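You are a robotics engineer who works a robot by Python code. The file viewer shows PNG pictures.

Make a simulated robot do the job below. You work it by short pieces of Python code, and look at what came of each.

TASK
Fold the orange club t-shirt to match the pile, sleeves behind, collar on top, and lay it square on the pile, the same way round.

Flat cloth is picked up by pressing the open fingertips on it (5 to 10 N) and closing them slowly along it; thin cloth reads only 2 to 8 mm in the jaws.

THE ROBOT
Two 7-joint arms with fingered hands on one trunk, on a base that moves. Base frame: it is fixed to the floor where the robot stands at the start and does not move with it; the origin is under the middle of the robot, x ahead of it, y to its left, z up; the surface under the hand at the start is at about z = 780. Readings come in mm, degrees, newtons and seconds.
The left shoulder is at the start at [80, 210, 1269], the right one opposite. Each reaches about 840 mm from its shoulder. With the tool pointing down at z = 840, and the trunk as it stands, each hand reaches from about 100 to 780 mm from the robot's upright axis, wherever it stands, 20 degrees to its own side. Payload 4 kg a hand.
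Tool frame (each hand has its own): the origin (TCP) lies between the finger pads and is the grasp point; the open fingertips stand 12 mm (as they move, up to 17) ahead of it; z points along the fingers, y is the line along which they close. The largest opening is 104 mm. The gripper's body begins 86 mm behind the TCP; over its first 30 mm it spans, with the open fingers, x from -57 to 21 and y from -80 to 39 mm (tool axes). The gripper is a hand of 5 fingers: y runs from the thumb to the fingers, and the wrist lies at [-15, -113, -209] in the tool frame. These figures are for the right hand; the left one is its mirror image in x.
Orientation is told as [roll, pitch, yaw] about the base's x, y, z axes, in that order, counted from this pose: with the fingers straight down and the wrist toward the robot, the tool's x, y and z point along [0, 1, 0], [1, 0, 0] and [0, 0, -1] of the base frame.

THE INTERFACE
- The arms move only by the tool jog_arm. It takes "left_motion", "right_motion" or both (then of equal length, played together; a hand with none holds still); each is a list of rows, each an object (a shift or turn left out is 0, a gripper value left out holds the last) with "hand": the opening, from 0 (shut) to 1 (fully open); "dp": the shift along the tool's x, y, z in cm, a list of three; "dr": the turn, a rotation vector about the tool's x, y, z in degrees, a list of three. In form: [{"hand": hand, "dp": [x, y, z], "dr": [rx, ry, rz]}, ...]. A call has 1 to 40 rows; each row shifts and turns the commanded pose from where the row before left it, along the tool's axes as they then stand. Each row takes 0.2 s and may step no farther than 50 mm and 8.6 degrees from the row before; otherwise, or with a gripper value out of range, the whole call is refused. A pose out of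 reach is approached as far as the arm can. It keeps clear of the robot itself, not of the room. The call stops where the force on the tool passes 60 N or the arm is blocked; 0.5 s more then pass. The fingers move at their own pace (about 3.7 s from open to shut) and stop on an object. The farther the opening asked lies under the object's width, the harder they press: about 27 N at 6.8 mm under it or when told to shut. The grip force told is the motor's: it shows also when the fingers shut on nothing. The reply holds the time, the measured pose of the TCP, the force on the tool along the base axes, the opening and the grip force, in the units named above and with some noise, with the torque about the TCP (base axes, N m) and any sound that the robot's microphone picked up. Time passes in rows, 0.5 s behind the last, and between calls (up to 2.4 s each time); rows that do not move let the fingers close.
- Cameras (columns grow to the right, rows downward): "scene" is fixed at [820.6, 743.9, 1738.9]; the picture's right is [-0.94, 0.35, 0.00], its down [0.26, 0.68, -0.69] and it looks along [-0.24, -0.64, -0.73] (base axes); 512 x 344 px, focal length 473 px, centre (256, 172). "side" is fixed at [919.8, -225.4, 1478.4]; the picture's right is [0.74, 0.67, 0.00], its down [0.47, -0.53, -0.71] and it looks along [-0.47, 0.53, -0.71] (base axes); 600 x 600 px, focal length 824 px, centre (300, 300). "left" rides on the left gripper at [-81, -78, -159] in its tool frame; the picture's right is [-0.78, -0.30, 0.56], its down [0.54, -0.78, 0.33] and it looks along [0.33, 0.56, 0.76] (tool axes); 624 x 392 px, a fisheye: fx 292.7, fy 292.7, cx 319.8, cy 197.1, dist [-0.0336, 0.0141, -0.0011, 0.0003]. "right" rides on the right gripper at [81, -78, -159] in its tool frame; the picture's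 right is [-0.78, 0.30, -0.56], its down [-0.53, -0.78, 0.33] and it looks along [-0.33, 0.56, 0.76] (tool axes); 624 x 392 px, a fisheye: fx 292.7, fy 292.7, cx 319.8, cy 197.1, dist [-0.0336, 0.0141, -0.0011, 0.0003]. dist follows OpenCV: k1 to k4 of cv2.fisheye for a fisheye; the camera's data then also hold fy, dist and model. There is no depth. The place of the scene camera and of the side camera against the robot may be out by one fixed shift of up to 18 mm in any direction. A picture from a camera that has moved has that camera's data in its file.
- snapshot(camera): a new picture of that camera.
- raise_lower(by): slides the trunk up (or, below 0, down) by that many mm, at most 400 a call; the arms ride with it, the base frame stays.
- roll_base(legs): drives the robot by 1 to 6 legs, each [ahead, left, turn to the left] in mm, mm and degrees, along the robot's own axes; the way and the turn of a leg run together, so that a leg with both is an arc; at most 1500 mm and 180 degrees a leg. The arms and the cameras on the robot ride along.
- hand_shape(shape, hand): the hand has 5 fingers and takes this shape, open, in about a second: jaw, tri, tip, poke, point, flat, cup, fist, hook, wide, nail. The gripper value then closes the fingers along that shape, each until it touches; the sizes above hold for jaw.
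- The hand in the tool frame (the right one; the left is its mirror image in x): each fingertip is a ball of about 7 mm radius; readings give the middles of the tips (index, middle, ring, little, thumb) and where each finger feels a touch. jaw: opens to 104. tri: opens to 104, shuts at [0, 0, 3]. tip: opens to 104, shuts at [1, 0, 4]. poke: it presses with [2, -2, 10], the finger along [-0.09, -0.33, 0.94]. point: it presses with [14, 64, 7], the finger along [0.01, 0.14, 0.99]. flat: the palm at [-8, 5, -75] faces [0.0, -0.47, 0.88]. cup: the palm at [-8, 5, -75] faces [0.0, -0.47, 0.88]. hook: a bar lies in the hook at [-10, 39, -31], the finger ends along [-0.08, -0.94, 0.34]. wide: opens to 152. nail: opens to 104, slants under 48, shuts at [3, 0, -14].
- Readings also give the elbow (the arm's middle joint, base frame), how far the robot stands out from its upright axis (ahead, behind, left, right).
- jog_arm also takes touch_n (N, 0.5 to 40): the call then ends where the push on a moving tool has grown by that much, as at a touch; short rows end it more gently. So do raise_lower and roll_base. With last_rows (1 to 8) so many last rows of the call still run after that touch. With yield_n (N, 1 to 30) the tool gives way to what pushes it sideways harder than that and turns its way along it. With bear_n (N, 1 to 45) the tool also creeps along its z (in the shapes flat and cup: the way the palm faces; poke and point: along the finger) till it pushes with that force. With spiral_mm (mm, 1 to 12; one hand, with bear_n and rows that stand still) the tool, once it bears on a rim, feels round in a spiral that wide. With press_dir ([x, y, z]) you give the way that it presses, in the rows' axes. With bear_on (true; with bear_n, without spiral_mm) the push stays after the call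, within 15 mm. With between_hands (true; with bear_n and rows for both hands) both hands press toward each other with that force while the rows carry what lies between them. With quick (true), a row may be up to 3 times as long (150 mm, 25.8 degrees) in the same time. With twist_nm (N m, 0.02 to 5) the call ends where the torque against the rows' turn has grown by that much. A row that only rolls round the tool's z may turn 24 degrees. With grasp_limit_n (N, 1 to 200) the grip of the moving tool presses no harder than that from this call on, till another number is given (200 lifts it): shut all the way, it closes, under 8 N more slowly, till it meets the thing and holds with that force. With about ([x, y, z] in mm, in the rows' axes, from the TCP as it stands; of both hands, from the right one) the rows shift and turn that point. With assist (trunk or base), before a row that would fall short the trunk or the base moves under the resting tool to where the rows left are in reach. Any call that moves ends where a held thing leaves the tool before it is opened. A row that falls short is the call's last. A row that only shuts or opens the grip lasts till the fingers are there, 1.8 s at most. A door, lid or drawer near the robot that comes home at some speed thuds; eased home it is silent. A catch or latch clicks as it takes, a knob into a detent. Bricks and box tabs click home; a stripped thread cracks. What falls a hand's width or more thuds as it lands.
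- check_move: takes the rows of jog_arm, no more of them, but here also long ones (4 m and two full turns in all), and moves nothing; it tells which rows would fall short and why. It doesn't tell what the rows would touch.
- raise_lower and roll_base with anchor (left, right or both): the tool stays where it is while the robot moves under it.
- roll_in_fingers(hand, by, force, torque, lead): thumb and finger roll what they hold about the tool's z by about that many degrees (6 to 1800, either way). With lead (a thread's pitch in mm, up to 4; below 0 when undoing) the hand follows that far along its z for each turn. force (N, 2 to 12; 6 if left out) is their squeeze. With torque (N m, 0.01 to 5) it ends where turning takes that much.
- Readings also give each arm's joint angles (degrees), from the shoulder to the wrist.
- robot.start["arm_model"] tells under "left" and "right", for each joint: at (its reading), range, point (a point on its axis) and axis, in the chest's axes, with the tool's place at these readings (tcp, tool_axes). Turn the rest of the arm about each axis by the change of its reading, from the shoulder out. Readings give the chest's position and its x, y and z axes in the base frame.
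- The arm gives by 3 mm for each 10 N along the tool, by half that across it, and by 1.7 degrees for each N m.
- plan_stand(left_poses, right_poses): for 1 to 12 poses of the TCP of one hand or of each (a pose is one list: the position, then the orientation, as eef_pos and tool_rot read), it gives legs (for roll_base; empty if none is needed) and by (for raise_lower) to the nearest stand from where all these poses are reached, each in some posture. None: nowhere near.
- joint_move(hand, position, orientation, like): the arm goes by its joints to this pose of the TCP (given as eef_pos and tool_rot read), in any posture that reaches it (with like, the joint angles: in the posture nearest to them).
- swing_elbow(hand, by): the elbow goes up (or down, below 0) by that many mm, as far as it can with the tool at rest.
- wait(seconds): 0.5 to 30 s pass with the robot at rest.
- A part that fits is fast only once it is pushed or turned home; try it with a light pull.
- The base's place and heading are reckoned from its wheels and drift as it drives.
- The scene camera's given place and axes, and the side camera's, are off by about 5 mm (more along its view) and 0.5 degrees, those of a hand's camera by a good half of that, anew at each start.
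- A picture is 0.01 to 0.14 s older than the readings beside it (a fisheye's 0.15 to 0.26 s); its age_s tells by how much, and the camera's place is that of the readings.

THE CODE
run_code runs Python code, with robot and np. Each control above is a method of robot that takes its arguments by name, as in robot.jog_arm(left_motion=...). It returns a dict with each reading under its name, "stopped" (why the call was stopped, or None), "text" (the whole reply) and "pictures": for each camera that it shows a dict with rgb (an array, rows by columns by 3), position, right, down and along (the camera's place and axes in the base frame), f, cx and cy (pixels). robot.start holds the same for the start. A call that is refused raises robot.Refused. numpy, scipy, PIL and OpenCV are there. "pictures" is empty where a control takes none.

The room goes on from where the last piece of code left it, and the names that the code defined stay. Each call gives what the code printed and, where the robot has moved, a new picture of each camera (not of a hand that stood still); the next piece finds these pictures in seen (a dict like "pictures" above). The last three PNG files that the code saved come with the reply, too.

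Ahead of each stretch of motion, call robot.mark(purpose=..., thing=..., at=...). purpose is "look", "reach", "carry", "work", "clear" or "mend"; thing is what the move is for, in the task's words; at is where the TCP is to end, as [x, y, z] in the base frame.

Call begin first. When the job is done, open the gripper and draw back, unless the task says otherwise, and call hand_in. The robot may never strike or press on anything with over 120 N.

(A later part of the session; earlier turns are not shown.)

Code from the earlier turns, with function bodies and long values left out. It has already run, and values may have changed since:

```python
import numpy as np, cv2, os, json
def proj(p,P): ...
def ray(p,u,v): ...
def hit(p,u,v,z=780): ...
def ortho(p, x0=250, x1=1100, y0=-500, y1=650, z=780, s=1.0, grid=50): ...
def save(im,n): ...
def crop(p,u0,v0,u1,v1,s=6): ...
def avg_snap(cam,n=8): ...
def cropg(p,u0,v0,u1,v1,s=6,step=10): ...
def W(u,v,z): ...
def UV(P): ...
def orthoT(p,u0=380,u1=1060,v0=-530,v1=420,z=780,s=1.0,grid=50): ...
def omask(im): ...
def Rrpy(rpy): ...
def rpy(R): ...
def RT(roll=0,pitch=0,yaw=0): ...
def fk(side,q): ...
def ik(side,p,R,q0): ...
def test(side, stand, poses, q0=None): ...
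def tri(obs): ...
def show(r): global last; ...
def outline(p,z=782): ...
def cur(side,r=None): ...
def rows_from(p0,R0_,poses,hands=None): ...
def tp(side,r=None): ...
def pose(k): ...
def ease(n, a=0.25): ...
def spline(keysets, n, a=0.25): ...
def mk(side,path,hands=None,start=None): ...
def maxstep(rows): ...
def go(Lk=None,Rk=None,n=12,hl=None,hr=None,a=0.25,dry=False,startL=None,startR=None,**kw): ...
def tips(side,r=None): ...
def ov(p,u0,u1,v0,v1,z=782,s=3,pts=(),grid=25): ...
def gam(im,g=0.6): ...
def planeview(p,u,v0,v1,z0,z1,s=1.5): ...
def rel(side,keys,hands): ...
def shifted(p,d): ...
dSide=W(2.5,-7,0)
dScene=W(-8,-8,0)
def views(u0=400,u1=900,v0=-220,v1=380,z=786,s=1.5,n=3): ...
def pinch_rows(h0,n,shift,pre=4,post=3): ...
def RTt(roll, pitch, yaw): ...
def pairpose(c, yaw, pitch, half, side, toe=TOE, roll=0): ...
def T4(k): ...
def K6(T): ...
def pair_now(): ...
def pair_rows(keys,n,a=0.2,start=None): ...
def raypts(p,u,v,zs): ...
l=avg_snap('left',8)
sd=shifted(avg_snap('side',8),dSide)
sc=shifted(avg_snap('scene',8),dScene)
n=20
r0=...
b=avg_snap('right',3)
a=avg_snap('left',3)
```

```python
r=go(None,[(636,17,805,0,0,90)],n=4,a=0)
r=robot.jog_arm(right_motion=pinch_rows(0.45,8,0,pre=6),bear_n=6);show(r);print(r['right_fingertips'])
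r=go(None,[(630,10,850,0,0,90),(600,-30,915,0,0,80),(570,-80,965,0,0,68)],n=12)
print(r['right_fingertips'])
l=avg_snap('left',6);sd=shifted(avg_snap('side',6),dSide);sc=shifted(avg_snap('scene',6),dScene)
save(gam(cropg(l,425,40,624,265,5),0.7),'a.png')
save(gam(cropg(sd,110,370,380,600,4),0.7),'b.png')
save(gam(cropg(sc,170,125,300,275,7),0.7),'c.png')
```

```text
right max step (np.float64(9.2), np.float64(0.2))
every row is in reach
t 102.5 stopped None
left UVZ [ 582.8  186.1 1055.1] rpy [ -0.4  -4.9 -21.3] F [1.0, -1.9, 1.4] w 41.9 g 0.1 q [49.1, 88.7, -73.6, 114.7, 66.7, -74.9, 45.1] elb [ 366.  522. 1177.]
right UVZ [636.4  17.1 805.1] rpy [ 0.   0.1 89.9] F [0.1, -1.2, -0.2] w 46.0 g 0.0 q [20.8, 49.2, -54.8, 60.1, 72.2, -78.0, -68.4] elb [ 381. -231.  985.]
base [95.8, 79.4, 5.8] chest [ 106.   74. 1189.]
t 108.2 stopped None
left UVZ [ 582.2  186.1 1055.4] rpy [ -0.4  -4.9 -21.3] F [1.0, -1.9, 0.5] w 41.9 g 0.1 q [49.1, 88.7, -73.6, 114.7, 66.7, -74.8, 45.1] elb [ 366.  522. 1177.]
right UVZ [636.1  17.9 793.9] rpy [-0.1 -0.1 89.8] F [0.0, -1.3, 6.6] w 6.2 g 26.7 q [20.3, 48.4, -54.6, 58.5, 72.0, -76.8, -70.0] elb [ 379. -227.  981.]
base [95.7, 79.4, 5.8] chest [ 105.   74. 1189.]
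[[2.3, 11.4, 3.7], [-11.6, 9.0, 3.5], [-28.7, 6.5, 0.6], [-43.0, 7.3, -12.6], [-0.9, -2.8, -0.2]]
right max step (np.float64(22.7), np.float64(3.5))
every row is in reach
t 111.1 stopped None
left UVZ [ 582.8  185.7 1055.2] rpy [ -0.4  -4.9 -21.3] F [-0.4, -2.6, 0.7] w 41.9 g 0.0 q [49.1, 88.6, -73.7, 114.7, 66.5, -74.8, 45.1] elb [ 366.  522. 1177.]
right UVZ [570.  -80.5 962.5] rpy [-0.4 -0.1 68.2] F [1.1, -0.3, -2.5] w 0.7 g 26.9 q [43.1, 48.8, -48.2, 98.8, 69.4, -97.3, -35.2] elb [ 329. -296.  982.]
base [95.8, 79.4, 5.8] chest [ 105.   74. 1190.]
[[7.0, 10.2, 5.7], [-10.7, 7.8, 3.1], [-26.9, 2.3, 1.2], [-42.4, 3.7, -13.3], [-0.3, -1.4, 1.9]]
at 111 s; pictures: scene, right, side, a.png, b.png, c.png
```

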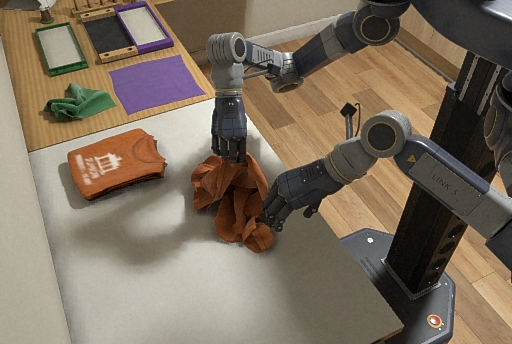

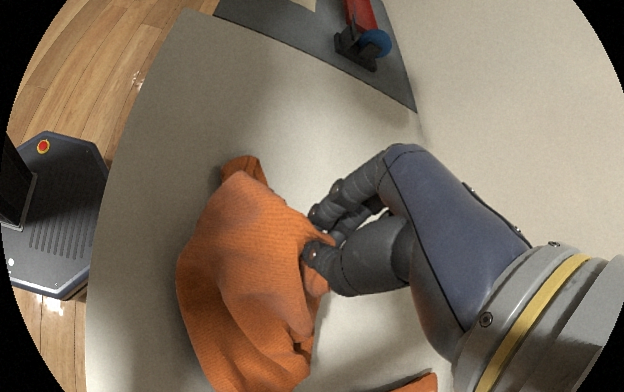

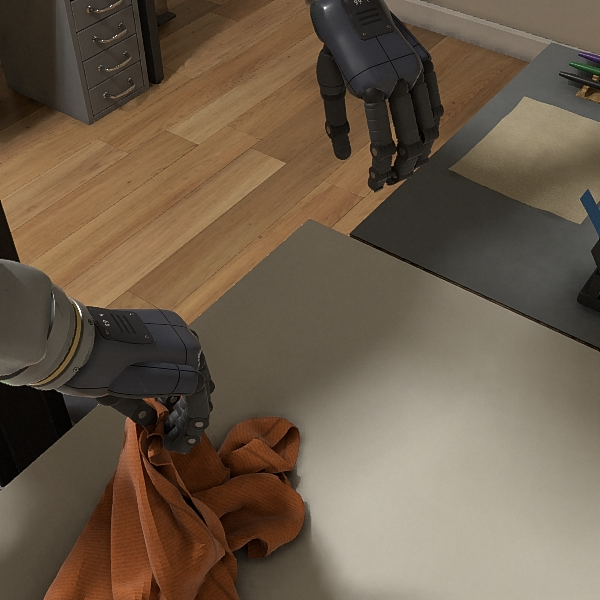

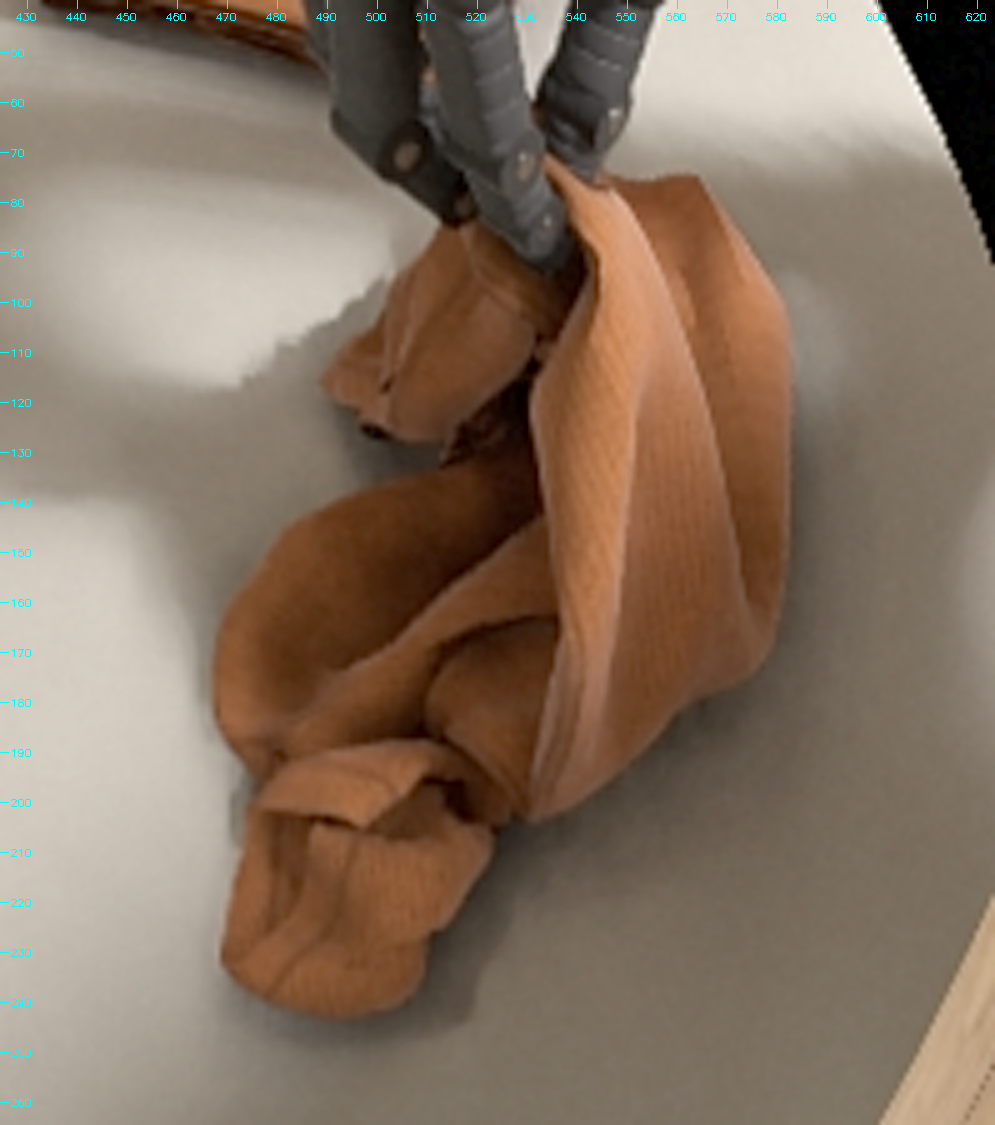

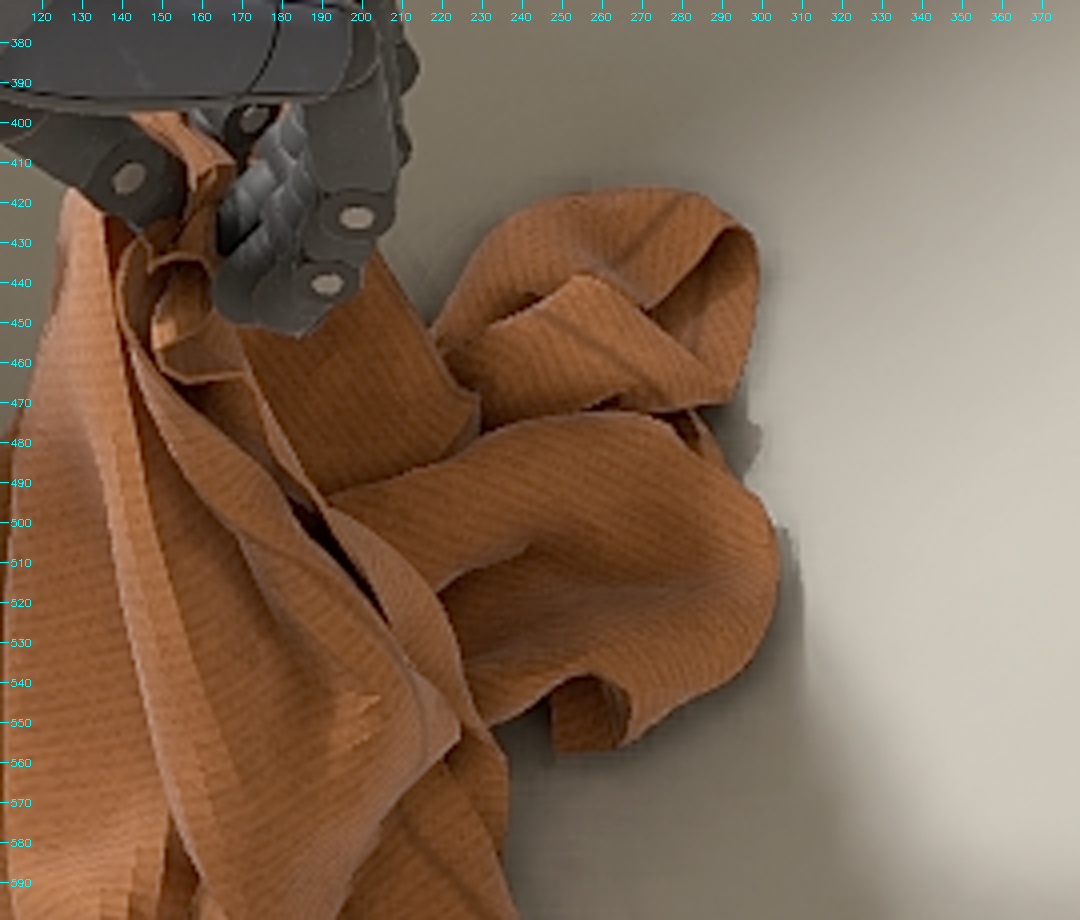

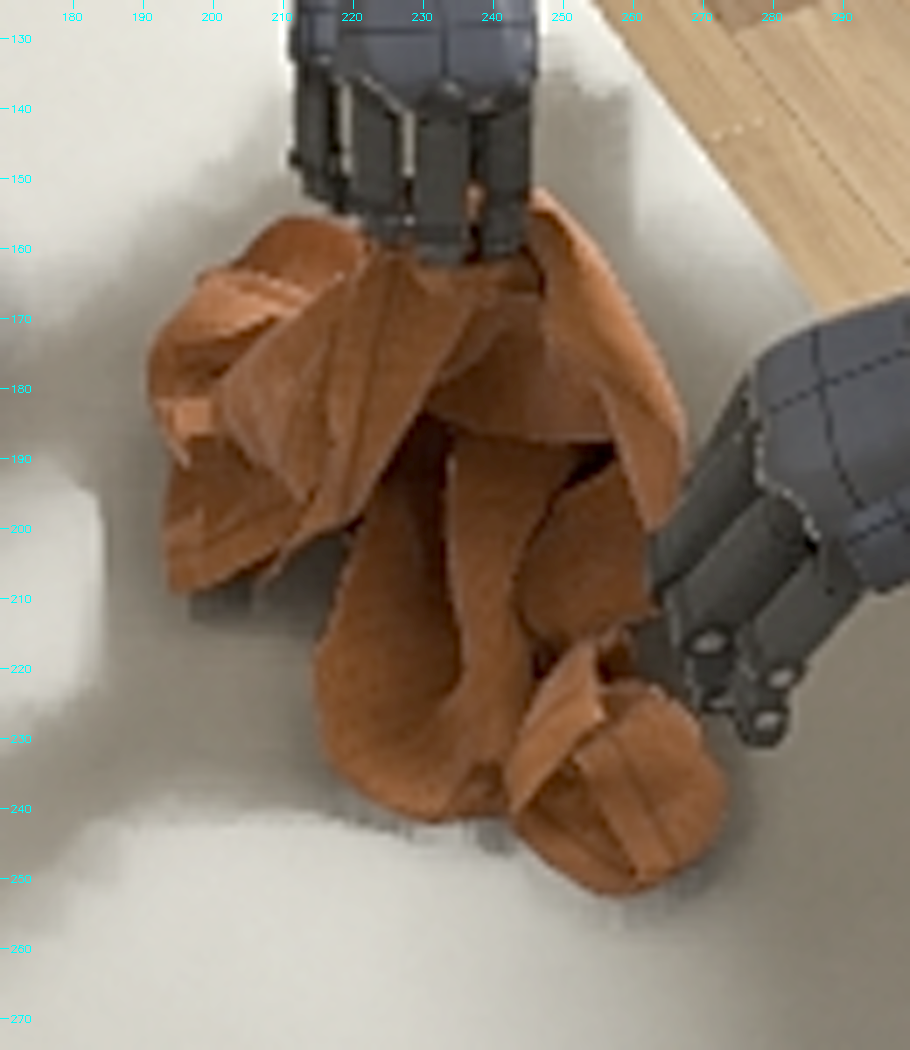

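```python
for name,o in dict(c1=[(l,(512,194)),(sd,(255,438)),(sc,(255,220))],c2=[(l,(476,202)),(sd,(292,468)),(sc,(243,238))],c3=[(l,(476,238)),(sd,(290,425)),(sc,(261,249))],c4=[(l,(487,204)),(sd,(272,445)),(sc,(252,233))],arm=[(l,(478,190)),(sd,(281,476)),(sc,(236,236))]).items():
    X,e=tri(o);print(name,np.round(UV(X)),e)
robot.mark(purpose='mend',thing='orange club t-shirt',at=list(W(585,55,795)))
r=go([(584,130,960,0,-3,-33),(585,62,870,0,0,-43),(585,57,845,0,0,-45)],[(566,-100,958,0,0,58),(560,-122,950,0,0,48),(558,-128,948,0,0,45)],n=11,hl=0.4)
a=avg_snap('left',4);sd=shifted(avg_snap('side',6),dSide)
save(np.hstack([gam(ov(a,500,680,-60,120,z=797,s=3.5,pts=tips('left'))),gam(ov(sd,500,680,-60,120,z=797,s=3.5,pts=tips('left')))]),'a.png')
save(gam(cropg(a,270,120,480,340,5),0.7),'b.png')
```

```text
c1 [576.  16. 828.] [array([-9.2,  3. ]), array([-14.1,   0.3]), array([-0.8, -0.7])]
c2 [617.  35. 796.] [array([-0.7, -0.6]), array([-4.1, -1.9]), array([-0.8,  1.1])]
c3 [586.  78. 789.] [array([-1.3, -0.9]), array([-1.5,  0.7]), array([0.8, 0.2])]
c4 [594.  36. 810.] [array([-1.4,  2.2]), array([-2.4, -0.1]), array([-1.1, -0.6])]
arm [624.  19. 799.] [array([-0.5,  0.6]), array([2.7, 2.6]), array([ 1.1, -1.3])]
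left max step (np.float64(28.7), np.float64(3.0))
right max step (np.float64(6.3), np.float64(2.6))
every row is in reach
t 114.1 stopped None
left UVZ [584.5  57.4 844.2] rpy [  0.2   0.1 -44.9] F [0.2, 1.1, 2.8] w 41.9 g 0.2 q [28.4, 68.1, -98.5, 94.0, 48.9, -50.7, 31.2] elb [ 420.  433. 1080.]
right UVZ [ 558.6 -128.4  948.7] rpy [ 0.3  0.3 44.7] F [0.1, -0.7, -0.5] w 0.7 g 26.9 q [53.2, 41.0, -49.6, 108.7, 57.0, -96.4, -20.7] elb [ 281. -296.  955.]
base [95.8, 79.4, 5.8] chest [ 106.   73. 1190.]
at 114 s; pictures: scene, right, left, side, a.png, b.png
```

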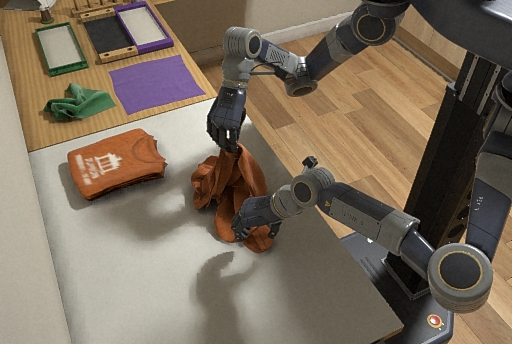

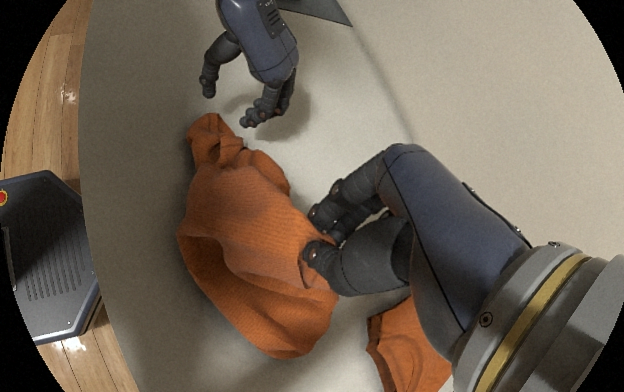

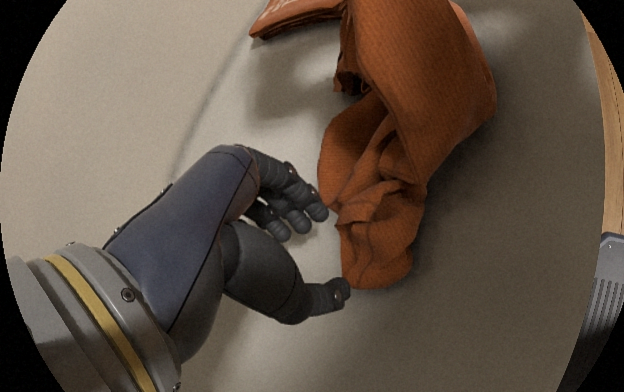

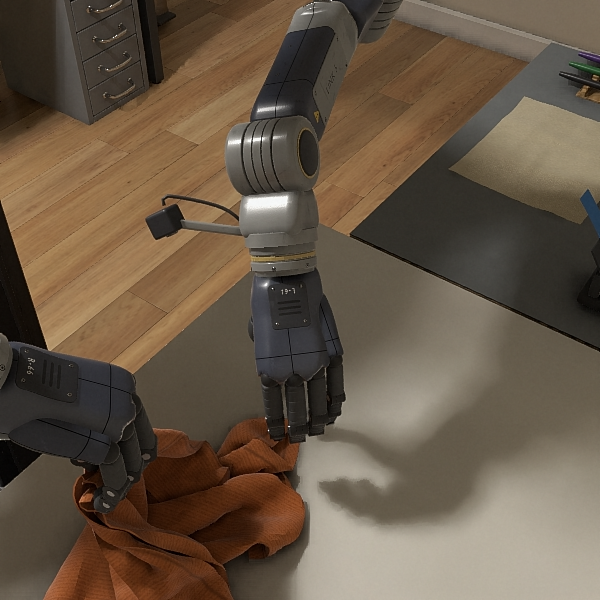

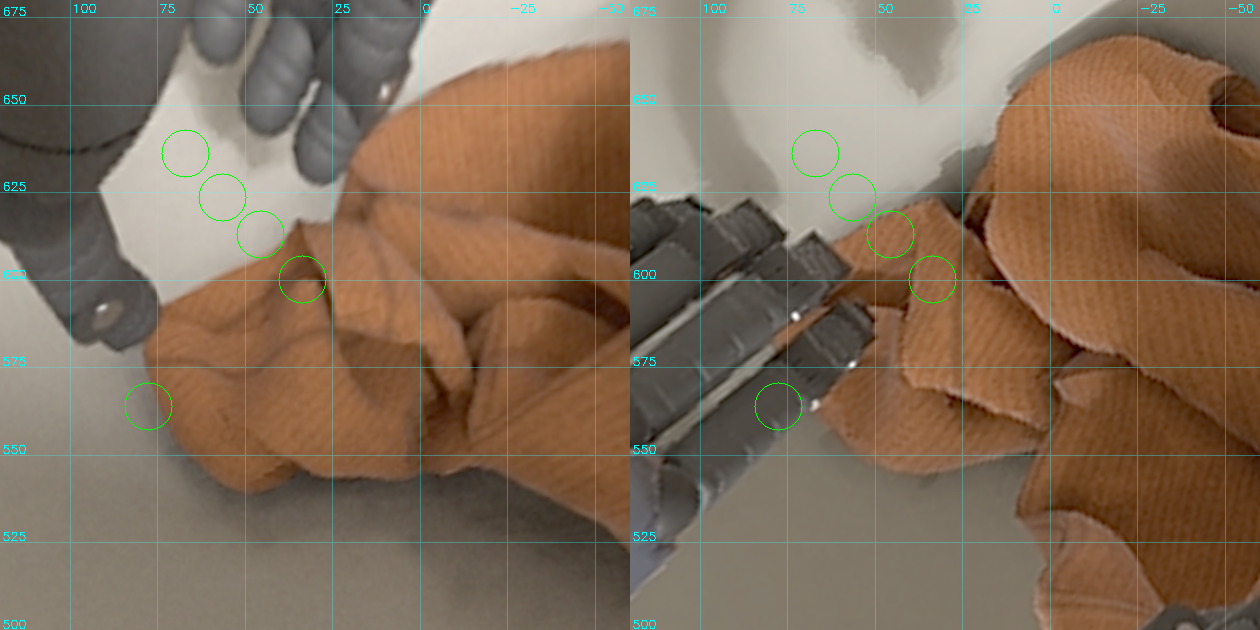

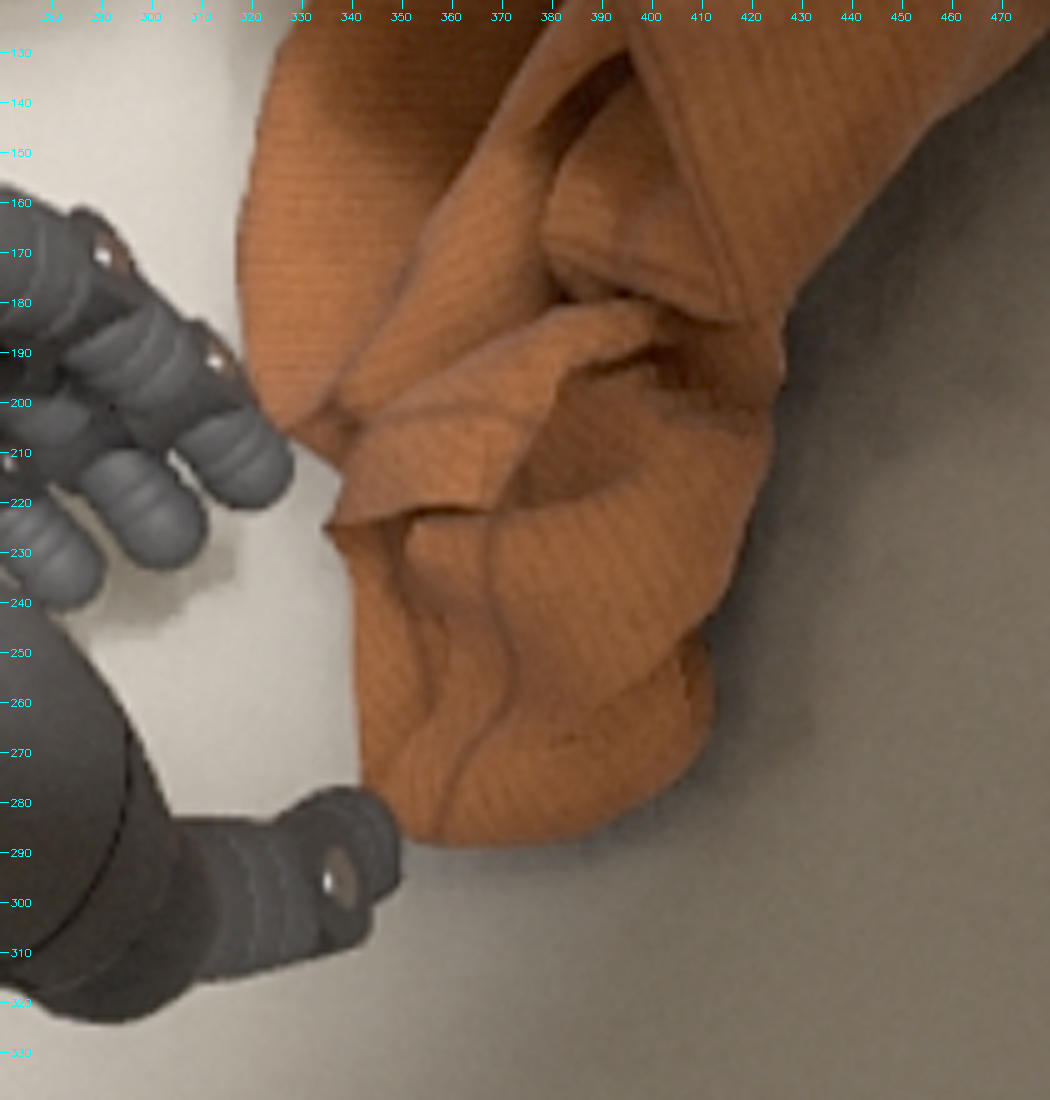

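```python
r=go([(581,50,800,0,0,-45)],None,n=4,a=0)
r=robot.jog_arm(left_motion=pinch_rows(0.4,7,0,pre=6),bear_n=7);show(r);print(r['left_fingertips'])
r=go([(582,62,850,0,0,-42),(590,120,930,0,-2,-28)],[(562,-132,958,0,0,42),(580,-150,1000,0,-2,28)],n=10)
print(r['left_fingertips'],r['right_fingertips'])
```

```text
left max step (np.float64(11.2), np.float64(0.1))
every row is in reach
t 115.5 stopped None
left UVZ [581.1  50.  799.8] rpy [  0.2   0.1 -44.8] F [1.6, -1.3, 2.0] w 41.9 g 0.1 q [27.2, 62.3, -101.1, 89.5, 42.9, -46.9, 31.8] elb [ 413.  422. 1053.]
right UVZ [ 558.6 -128.4  948.8] rpy [ 0.2  0.3 44.8] F [0.2, -0.8, -0.5] w 0.7 g 27.2 q [53.2, 41.0, -49.6, 108.7, 57.1, -96.4, -20.7] elb [ 281. -296.  955.]
base [95.8, 79.4, 5.8] chest [ 105.   73. 1190.]
t 121.3 stopped None
left UVZ [581.5  49.8 794.1] rpy [  0.1  -0.3 -44.8] F [0.5, -2.5, 6.6] w 5.1 g 26.8 q [27.3, 61.3, -101.3, 88.7, 42.0, -45.9, 31.5] elb [ 410.  422. 1049.]
right UVZ [ 558.3 -128.3  948.9] rpy [ 0.2  0.3 44.8] F [0.7, -1.0, -0.4] w 0.7 g 27.1 q [53.1, 41.1, -49.6, 108.6, 57.0, -96.3, -20.7] elb [ 281. -296.  955.]
base [95.7, 79.4, 5.8] chest [ 105.   73. 1190.]
[[-4.8, 10.9, 4.1], [11.4, 8.2, 3.3], [26.6, 4.8, 0.3], [41.8, 6.3, -11.9], [-1.0, -2.3, 0.3]]
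left max step (np.float64(19.9), np.float64(3.2))
right max step (np.float64(11.1), np.float64(3.2))
every row is in reach
t 123.9 stopped None
left UVZ [590.4 120.6 926.8] rpy [ -0.2  -1.8 -28. ] F [2.9, -2.7, -2.1] w 4.4 g 27.4 q [38.1, 72.9, -89.8, 107.1, 47.3, -65.9, 45.0] elb [ 397.  476. 1101.]
right UVZ [ 580.1 -149.5  999.9] rpy [ 0.1 -2.1 27.9] F [0.3, -0.3, -0.5] w 0.7 g 26.7 q [50.3, 47.6, -43.8, 110.9, 52.4, -98.5, -3.3] elb [ 306. -309.  976.]
base [95.8, 79.4, 5.8] chest [ 105.   73. 1189.]
[[-3.2, 11.2, 4.5], [12.1, 6.7, 2.1], [26.6, 3.5, 0.4], [42.3, 5.8, -12.2], [0.9, -2.6, -0.1]] [[7.0, 10.2, 5.7], [-11.2, 9.2, 4.1], [-26.9, 2.3, 1.2], [-42.4, 3.7, -13.3], [-0.3, -1.4, 1.9]]
at 124 s; pictures: scene, right, left, side
```

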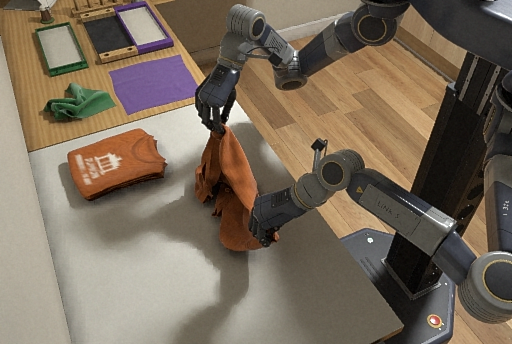

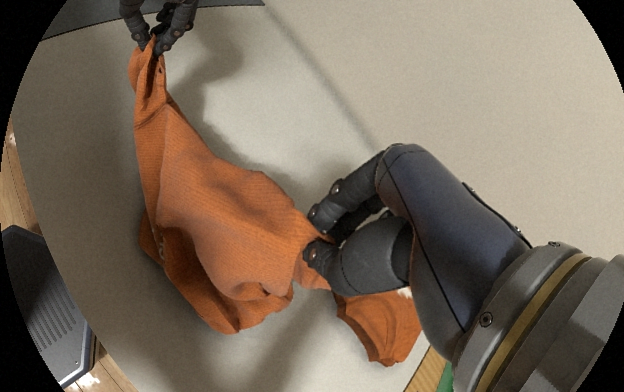

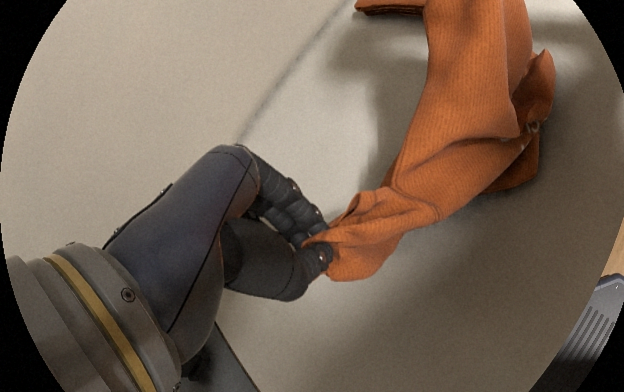

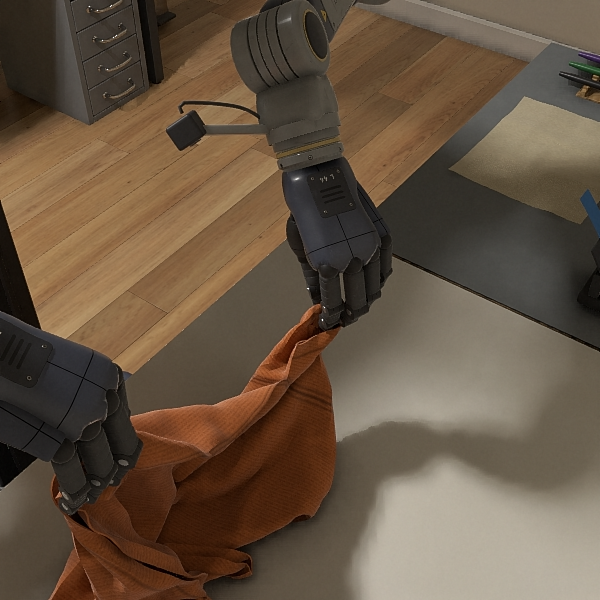

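```python
r=go([(640,150,1060,0,-10,-14),(730,165,1220,0,-20,-4),(790,170,1330,0,-28,0)],[(635,-145,1070,0,-10,14),(730,-138,1185,0,-20,4),(790,-135,1270,0,-28,0)],n=22)
print(r['left_fingertips'],r['right_fingertips'])
```

```text
left max step (np.float64(25.4), np.float64(2.8))
right max step (np.float64(21.4), np.float64(2.8))
every row is in reach
t 129.4 stopped None
left UVZ [ 790.5  167.8 1329.8] rpy [  0.4 -28.   -0.3] F [-0.1, -2.7, -0.8] w 3.9 g 26.8 q [17.5, 111.4, -59.8, 60.3, 49.9, -77.4, 39.6] elb [ 448.  384. 1289.]
right UVZ [ 789.7 -134.7 1270.2] rpy [ -0.3 -27.8   0.4] F [0.3, -0.5, -1.0] w 0.7 g 27.2 q [24.1, 88.6, -34.7, 72.9, 32.8, -82.3, 21.3] elb [ 450. -271. 1165.]
base [95.8, 79.4, 5.8] chest [ 107.   73. 1189.]
[[-3.2, 11.2, 4.5], [11.7, 8.5, 2.5], [26.6, 3.5, 0.4], [42.3, 5.8, -12.2], [0.9, -1.3, -0.3]] [[7.0, 10.2, 5.7], [-11.2, 9.2, 4.1], [-26.9, 2.3, 1.2], [-42.4, 3.7, -13.3], [-0.3, -1.4, 1.9]]
at 129 s; pictures: scene, right, left, side
```

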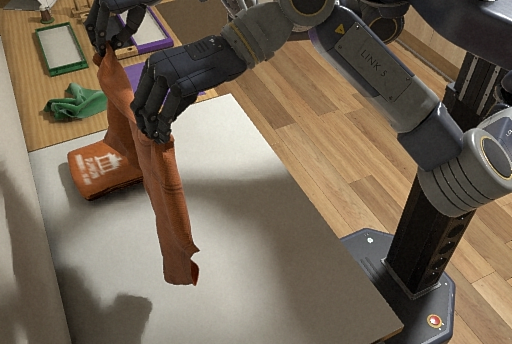

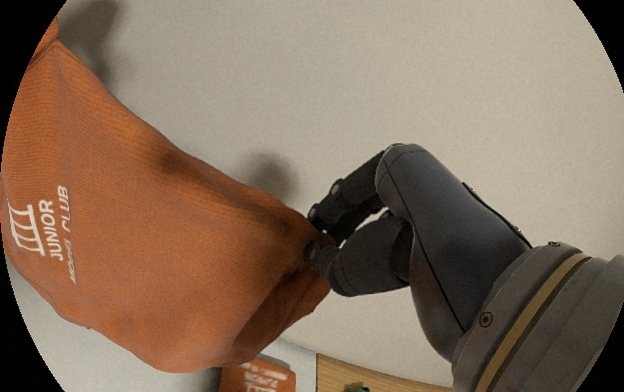

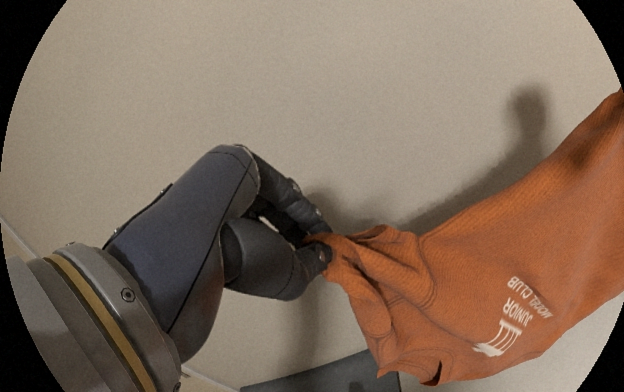

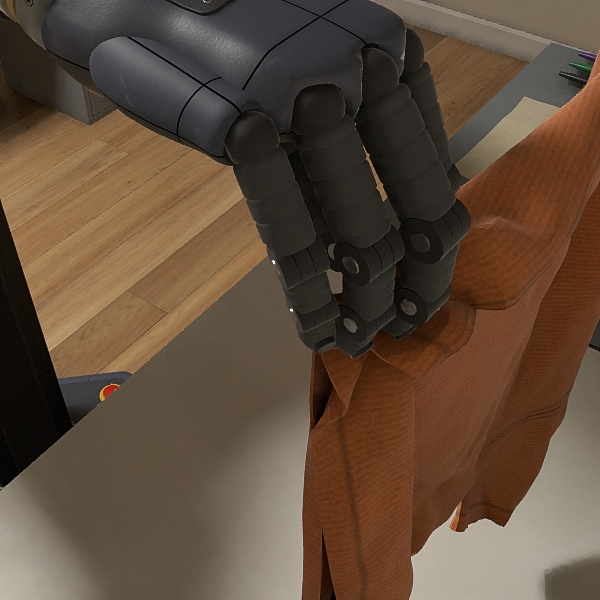

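```python
l=avg_snap('left',4);rr=avg_snap('right',4);sd=shifted(avg_snap('side',4),dSide);sc=shifted(avg_snap('scene',4),dScene)
save(np.hstack([gam(planeview(l,790,-250,350,760,1380,1.0),0.8),gam(planeview(rr,790,-250,350,760,1380,1.0),0.8)]),'a.png')
save(np.hstack([gam(cropg(sd,290,50,600,600,2),0.8),gam(cropg(sc,80,25,230,300,4),0.8)]),'b.png')
save(gam(planeview(sd,790,-250,350,760,1380,1.5),0.8),'c.png')
for name,o in dict(tip=[(sd,(503,526)),(sc,(196,284))],low=[(sd,(453,528)),(rr,(88,327))],collar=[(l,(378,377)),(sc,(199,250))],ua=[(l,(420,236)),(rr,(57,42))]).items():
    X,e=tri(o);print(name,np.round(UV(X)),e)
```

```text
tip [789. 101. 796.] [array([-25. , -17.1]), array([-11. ,   5.4])]
low [797.  10. 899.] [array([-0.1, -0. ]), array([-0. , -0.1])]
collar [ 780.  244. 1135.] [array([ 0.1, -0.3]), array([0.3, 0. ])]
ua [ 812.  116. 1275.] [array([0.5, 1.7]), array([ 1.4, -1.1])]
at 130 s; pictures: a.png, b.png, c.png
```

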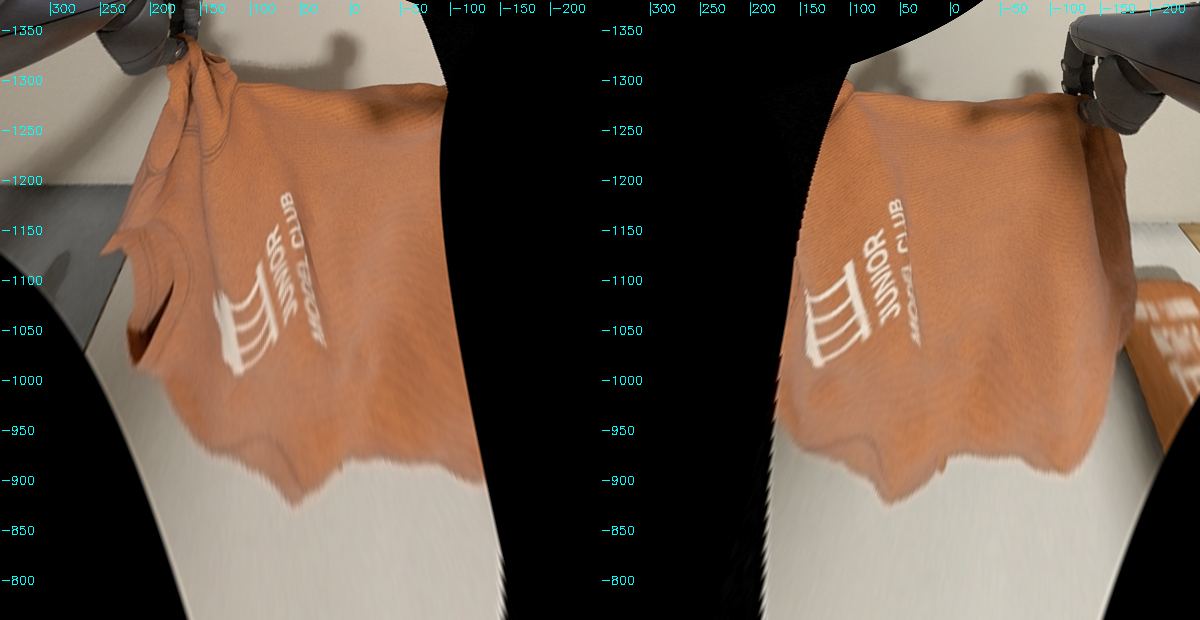

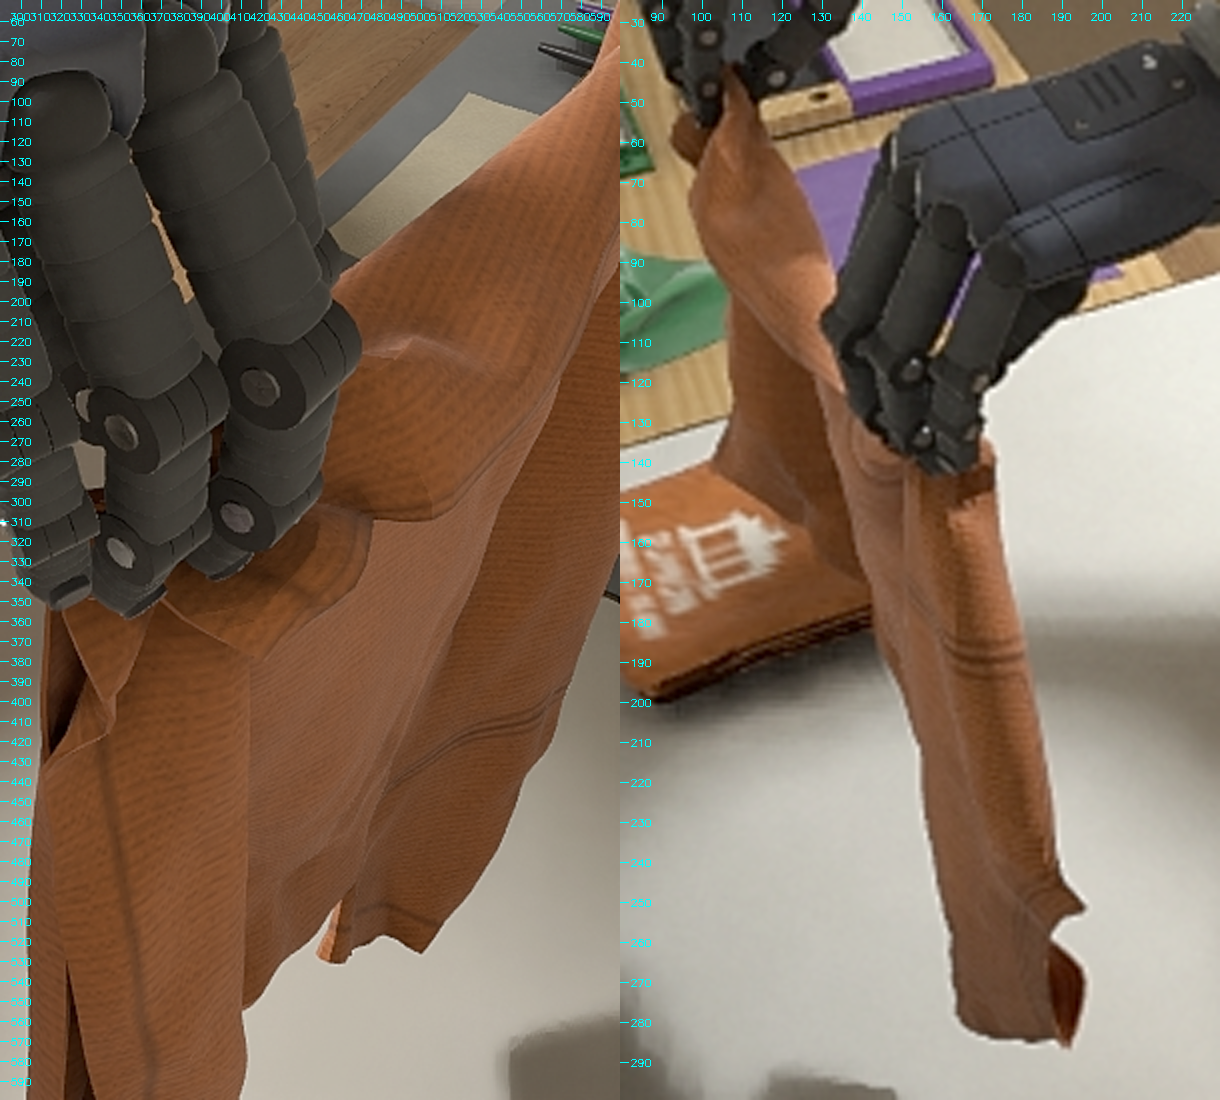

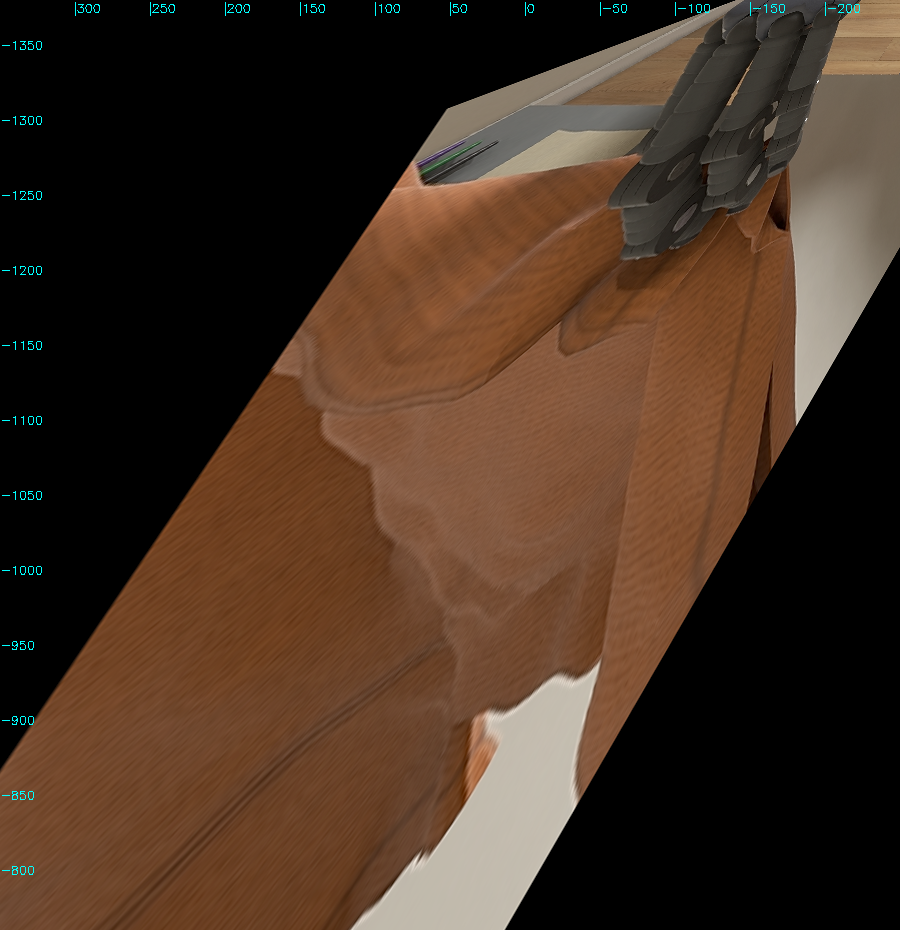

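```python
def laydown(u0,pitch0,uend=880):
    L=[(650,172,1335,0,-18,0),(u0+30,175,1310,0,pitch0,0),(u0,175,1275,0,pitch0,0),(u0+50,175,1235,0,pitch0,0),(u0+200,175,1085,0,-12,0),(uend-60,175,880,0,-20,0),(uend,175,820,0,-25,0)]
    R=[(650,-130,1262,0,-18,0),(u0+30,-125,1230,0,pitch0,0),(u0,-125,1195,0,pitch0,0),(u0+50,-125,1155,0,pitch0,0),(u0+200,-125,1005,0,-12,0),(uend-85,-125,835,0,-15,0),(uend-75,-125,815,0,-15,0)]
    return L,R
for u0,p0 in ((430,0),(430,10),(460,0),(460,-10),(490,-5)):
    L,R=laydown(u0,p0);print(u0,p0);go(L,R,n=40,a=0.1,dry=True)
```

```text
430 0
left max step (np.float64(31.4), np.float64(3.4))
right max step (np.float64(31.4), np.float64(3.4))
left hand would fall short: row 8, 9, 10, 11, 12, 13, 14, 32, 33, 34, 35, 36, 37, 38, 39, 40 (row 8: the arm would meet the robot's body; short by 4.0 mm and 0.0 degrees; another posture of the arm reaches the last pose; with assist the robot looks for a place from which the rows are in reach)
right hand would fall short: row 11, 12, 13, 14 (row 11: the arm would meet the robot's body; short by 26.0 mm and 3.0 degrees; another posture of the arm reaches the last pose; with assist the robot looks for a place from which the rows are in reach)
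left fingertips at the last pose, as now bent (base frame): [[869.0, 262.0, 821.0], [864.0, 276.0, 820.0], [858.0, 291.0, 821.0], [853.0, 305.0, 833.0], [856.0, 264.0, 819.0]]
right fingertips at the last pose, as now bent (base frame): [[825.0, -32.0, 813.0], [826.0, -50.0, 813.0], [820.0, -68.0, 814.0], [820.0, -83.0, 828.0], [813.0, -40.0, 813.0]]
430 10
left max step (np.float64(31.4), np.float64(5.4))
right max step (np.float64(31.4), np.float64(5.4))
left hand would fall short: row 8, 9, 10, 11, 12, 13, 14, 31, 32, 33, 34, 35, 36, 37, 38, 39, 40 (row 8: the arm would meet the robot's body; short by 8.0 mm and 1.0 degrees; another posture of the arm reaches the last pose; with assist the robot looks for a place from which the rows are in reach)
right hand would fall short: row 10, 11, 12, 13, 36, 37, 38 (row 10: the arm would meet the robot's body; short by 11.0 mm and 2.0 degrees; another posture of the arm reaches the last pose; with assist the robot looks for a place from which the rows are in reach)
left fingertips at the last pose, as now bent (base frame): [[869.0, 262.0, 821.0], [865.0, 276.0, 821.0], [858.0, 291.0, 822.0], [854.0, 305.0, 833.0], [857.0, 264.0, 820.0]]
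right fingertips at the last pose, as now bent (base frame): [[825.0, -32.0, 813.0], [825.0, -50.0, 813.0], [820.0, -68.0, 814.0], [819.0, -83.0, 828.0], [813.0, -40.0, 813.0]]
460 0
left max step (np.float64(30.7), np.float64(3.8))
right max step (np.float64(30.7), np.float64(3.8))
left hand would fall short: row 9, 10, 11, 12, 13, 33, 34, 35, 36, 37, 38, 39, 40 (row 9: the arm would meet the robot's body; short by 24.0 mm and 3.0 degrees; another posture of the arm reaches the last pose; with assist the robot looks for a place from which the rows are in reach)
right hand would fall short: row 11, 12, 13 (row 11: the arm would meet the robot's body; short by 15.0 mm and 2.0 degrees; another posture of the arm reaches the last pose; with assist the robot looks for a place from which the rows are in reach)
left fingertips at the last pose, as now bent (base frame): [[869.0, 261.0, 821.0], [864.0, 276.0, 820.0], [858.0, 290.0, 821.0], [853.0, 305.0, 833.0], [856.0, 264.0, 819.0]]
right fingertips at the last pose, as now bent (base frame): [[825.0, -32.0, 813.0], [826.0, -50.0, 813.0], [820.0, -68.0, 814.0], [820.0, -83.0, 828.0], [813.0, -40.0, 813.0]]
460 -10
left max step (np.float64(30.7), np.float64(1.9))
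right max step (np.float64(30.7), np.float64(1.9))
left hand would fall short: row 9, 10, 11, 12, 13, 14, 34, 35, 36, 37, 38, 39, 40 (row 9: the arm would meet the robot's body; short by 18.0 mm and 1.0 degrees; another posture of the arm reaches the last pose; with assist the robot looks for a place from which the rows are in reach)
right hand would fall short: row 12, 13 (row 12: the arm would meet the robot's body; short by 7.0 mm and 0.0 degrees; another posture of the arm reaches the last pose; with assist the robot looks for a place from which the rows are in reach)
left fingertips at the last pose, as now bent (base frame): [[869.0, 261.0, 821.0], [864.0, 276.0, 821.0], [858.0, 290.0, 822.0], [853.0, 305.0, 833.0], [856.0, 264.0, 820.0]]
right fingertips at the last pose, as now bent (base frame): [[825.0, -32.0, 812.0], [826.0, -50.0, 813.0], [820.0, -68.0, 814.0], [820.0, -83.0, 828.0], [813.0, -40.0, 813.0]]
490 -5
left max step (np.float64(27.7), np.float64(3.2))
right max step (np.float64(27.7), np.float64(3.2))
left hand would fall short: row 9, 10, 11, 12, 13, 35, 36, 37, 38, 39, 40 (row 9: the arm would meet the robot's body; short by 12.0 mm and 1.0 degrees; another posture of the arm reaches the last pose; with assist the robot looks for a place from which the rows are in reach)
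right hand would fall short: row 12, 13 (row 12: the arm would meet the robot's body; short by 4.0 mm and 0.0 degrees; another posture of the arm reaches the last pose; with assist the robot looks for a place from which the rows are in reach)
left fingertips at the last pose, as now bent (base frame): [[869.0, 261.0, 821.0], [864.0, 276.0, 821.0], [858.0, 290.0, 822.0], [853.0, 305.0, 833.0], [856.0, 264.0, 820.0]]
right fingertips at the last pose, as now bent (base frame): [[825.0, -32.0, 812.0], [826.0, -50.0, 813.0], [820.0, -68.0, 814.0], [820.0, -83.0, 828.0], [813.0, -40.0, 813.0]]
at 130 s; pictures: scene, side
```

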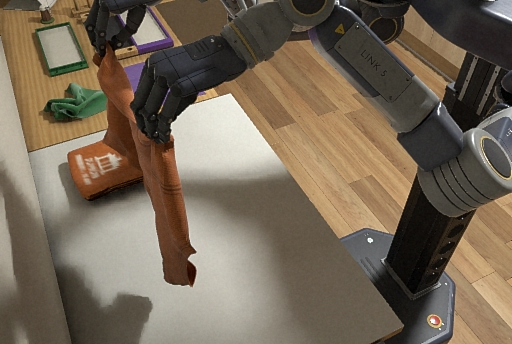

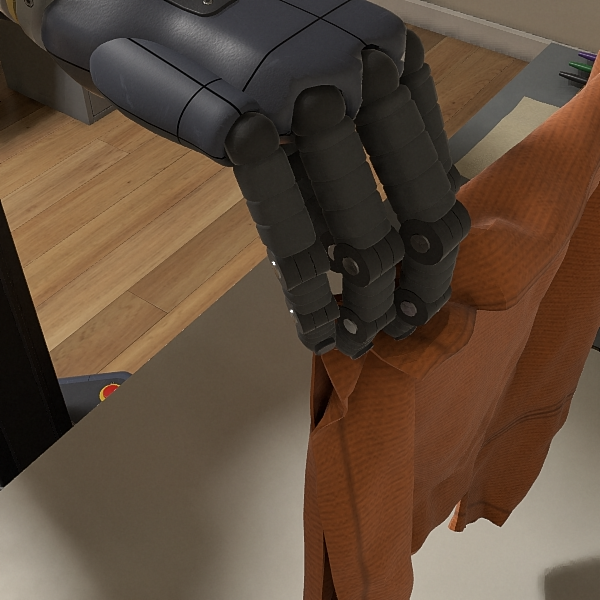

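```python
robot.mark(purpose='mend',thing='orange club t-shirt',at=list(W(885,160,815)))
r=robot.roll_base(legs=[[-270,0,0]]);show(r)
L=[(430,165,1320,0,-20,0),(372,162,1250,0,-12,0),(366,160,1150,0,-10,0),(410,160,1040,0,-12,0),(510,160,930,0,-18,0),(600,160,860,0,-25,0)]
R=[(430,-134,1240,0,-20,0),(372,-133,1150,0,-12,0),(366,-132,1045,0,-10,0),(380,-132,945,0,-10,0),(430,-132,865,0,-12,0),(498,-132,838,0,-15,0)]
res=go(L,R,n=36,a=0.15)
```

```text
t 133.6 stopped None
left UVZ [ 523.2  165.5 1329.9] rpy [  0.3 -28.   -0.4] F [-2.0, -0.9, 0.2] w 3.0 g 27.0 q [13.9, 106.3, -50.7, 60.5, 40.2, -81.7, 35.5] elb [ 196.  367. 1262.]
right UVZ [ 521.7 -136.2 1269.9] rpy [ -0.3 -27.8   0.1] F [0.0, -1.3, -1.5] w 0.7 g 27.1 q [24.1, 88.5, -34.7, 72.9, 32.7, -82.2, 21.4] elb [ 181. -271. 1165.]
base [-171.3, 56.7, 5.5] chest [-161.   74. 1190.]
left max step (np.float64(22.5), np.float64(1.9))
right max step (np.float64(23.5), np.float64(1.9))
every row is in reach
t 141.4 stopped None
left UVZ [599.9 160.3 859.8] rpy [  0.  -24.8  -0.2] F [-0.3, -2.1, 2.5] w 3.0 g 27.3 q [12.9, 64.8, -83.1, 47.0, 7.7, -36.5, 71.6] elb [ 176.  362. 1060.]
right UVZ [ 498.2 -131.7  837.9] rpy [ -0.2 -15.   -0.1] F [-0.2, -0.5, -0.1] w 0.7 g 27.0 q [36.9, 43.5, -63.4, 74.5, 13.9, -48.7, 31.0] elb [  62. -272.  966.]
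base [-171.3, 56.7, 5.5] chest [-161.   74. 1190.]
at 141 s; pictures: scene, right, left, side
```

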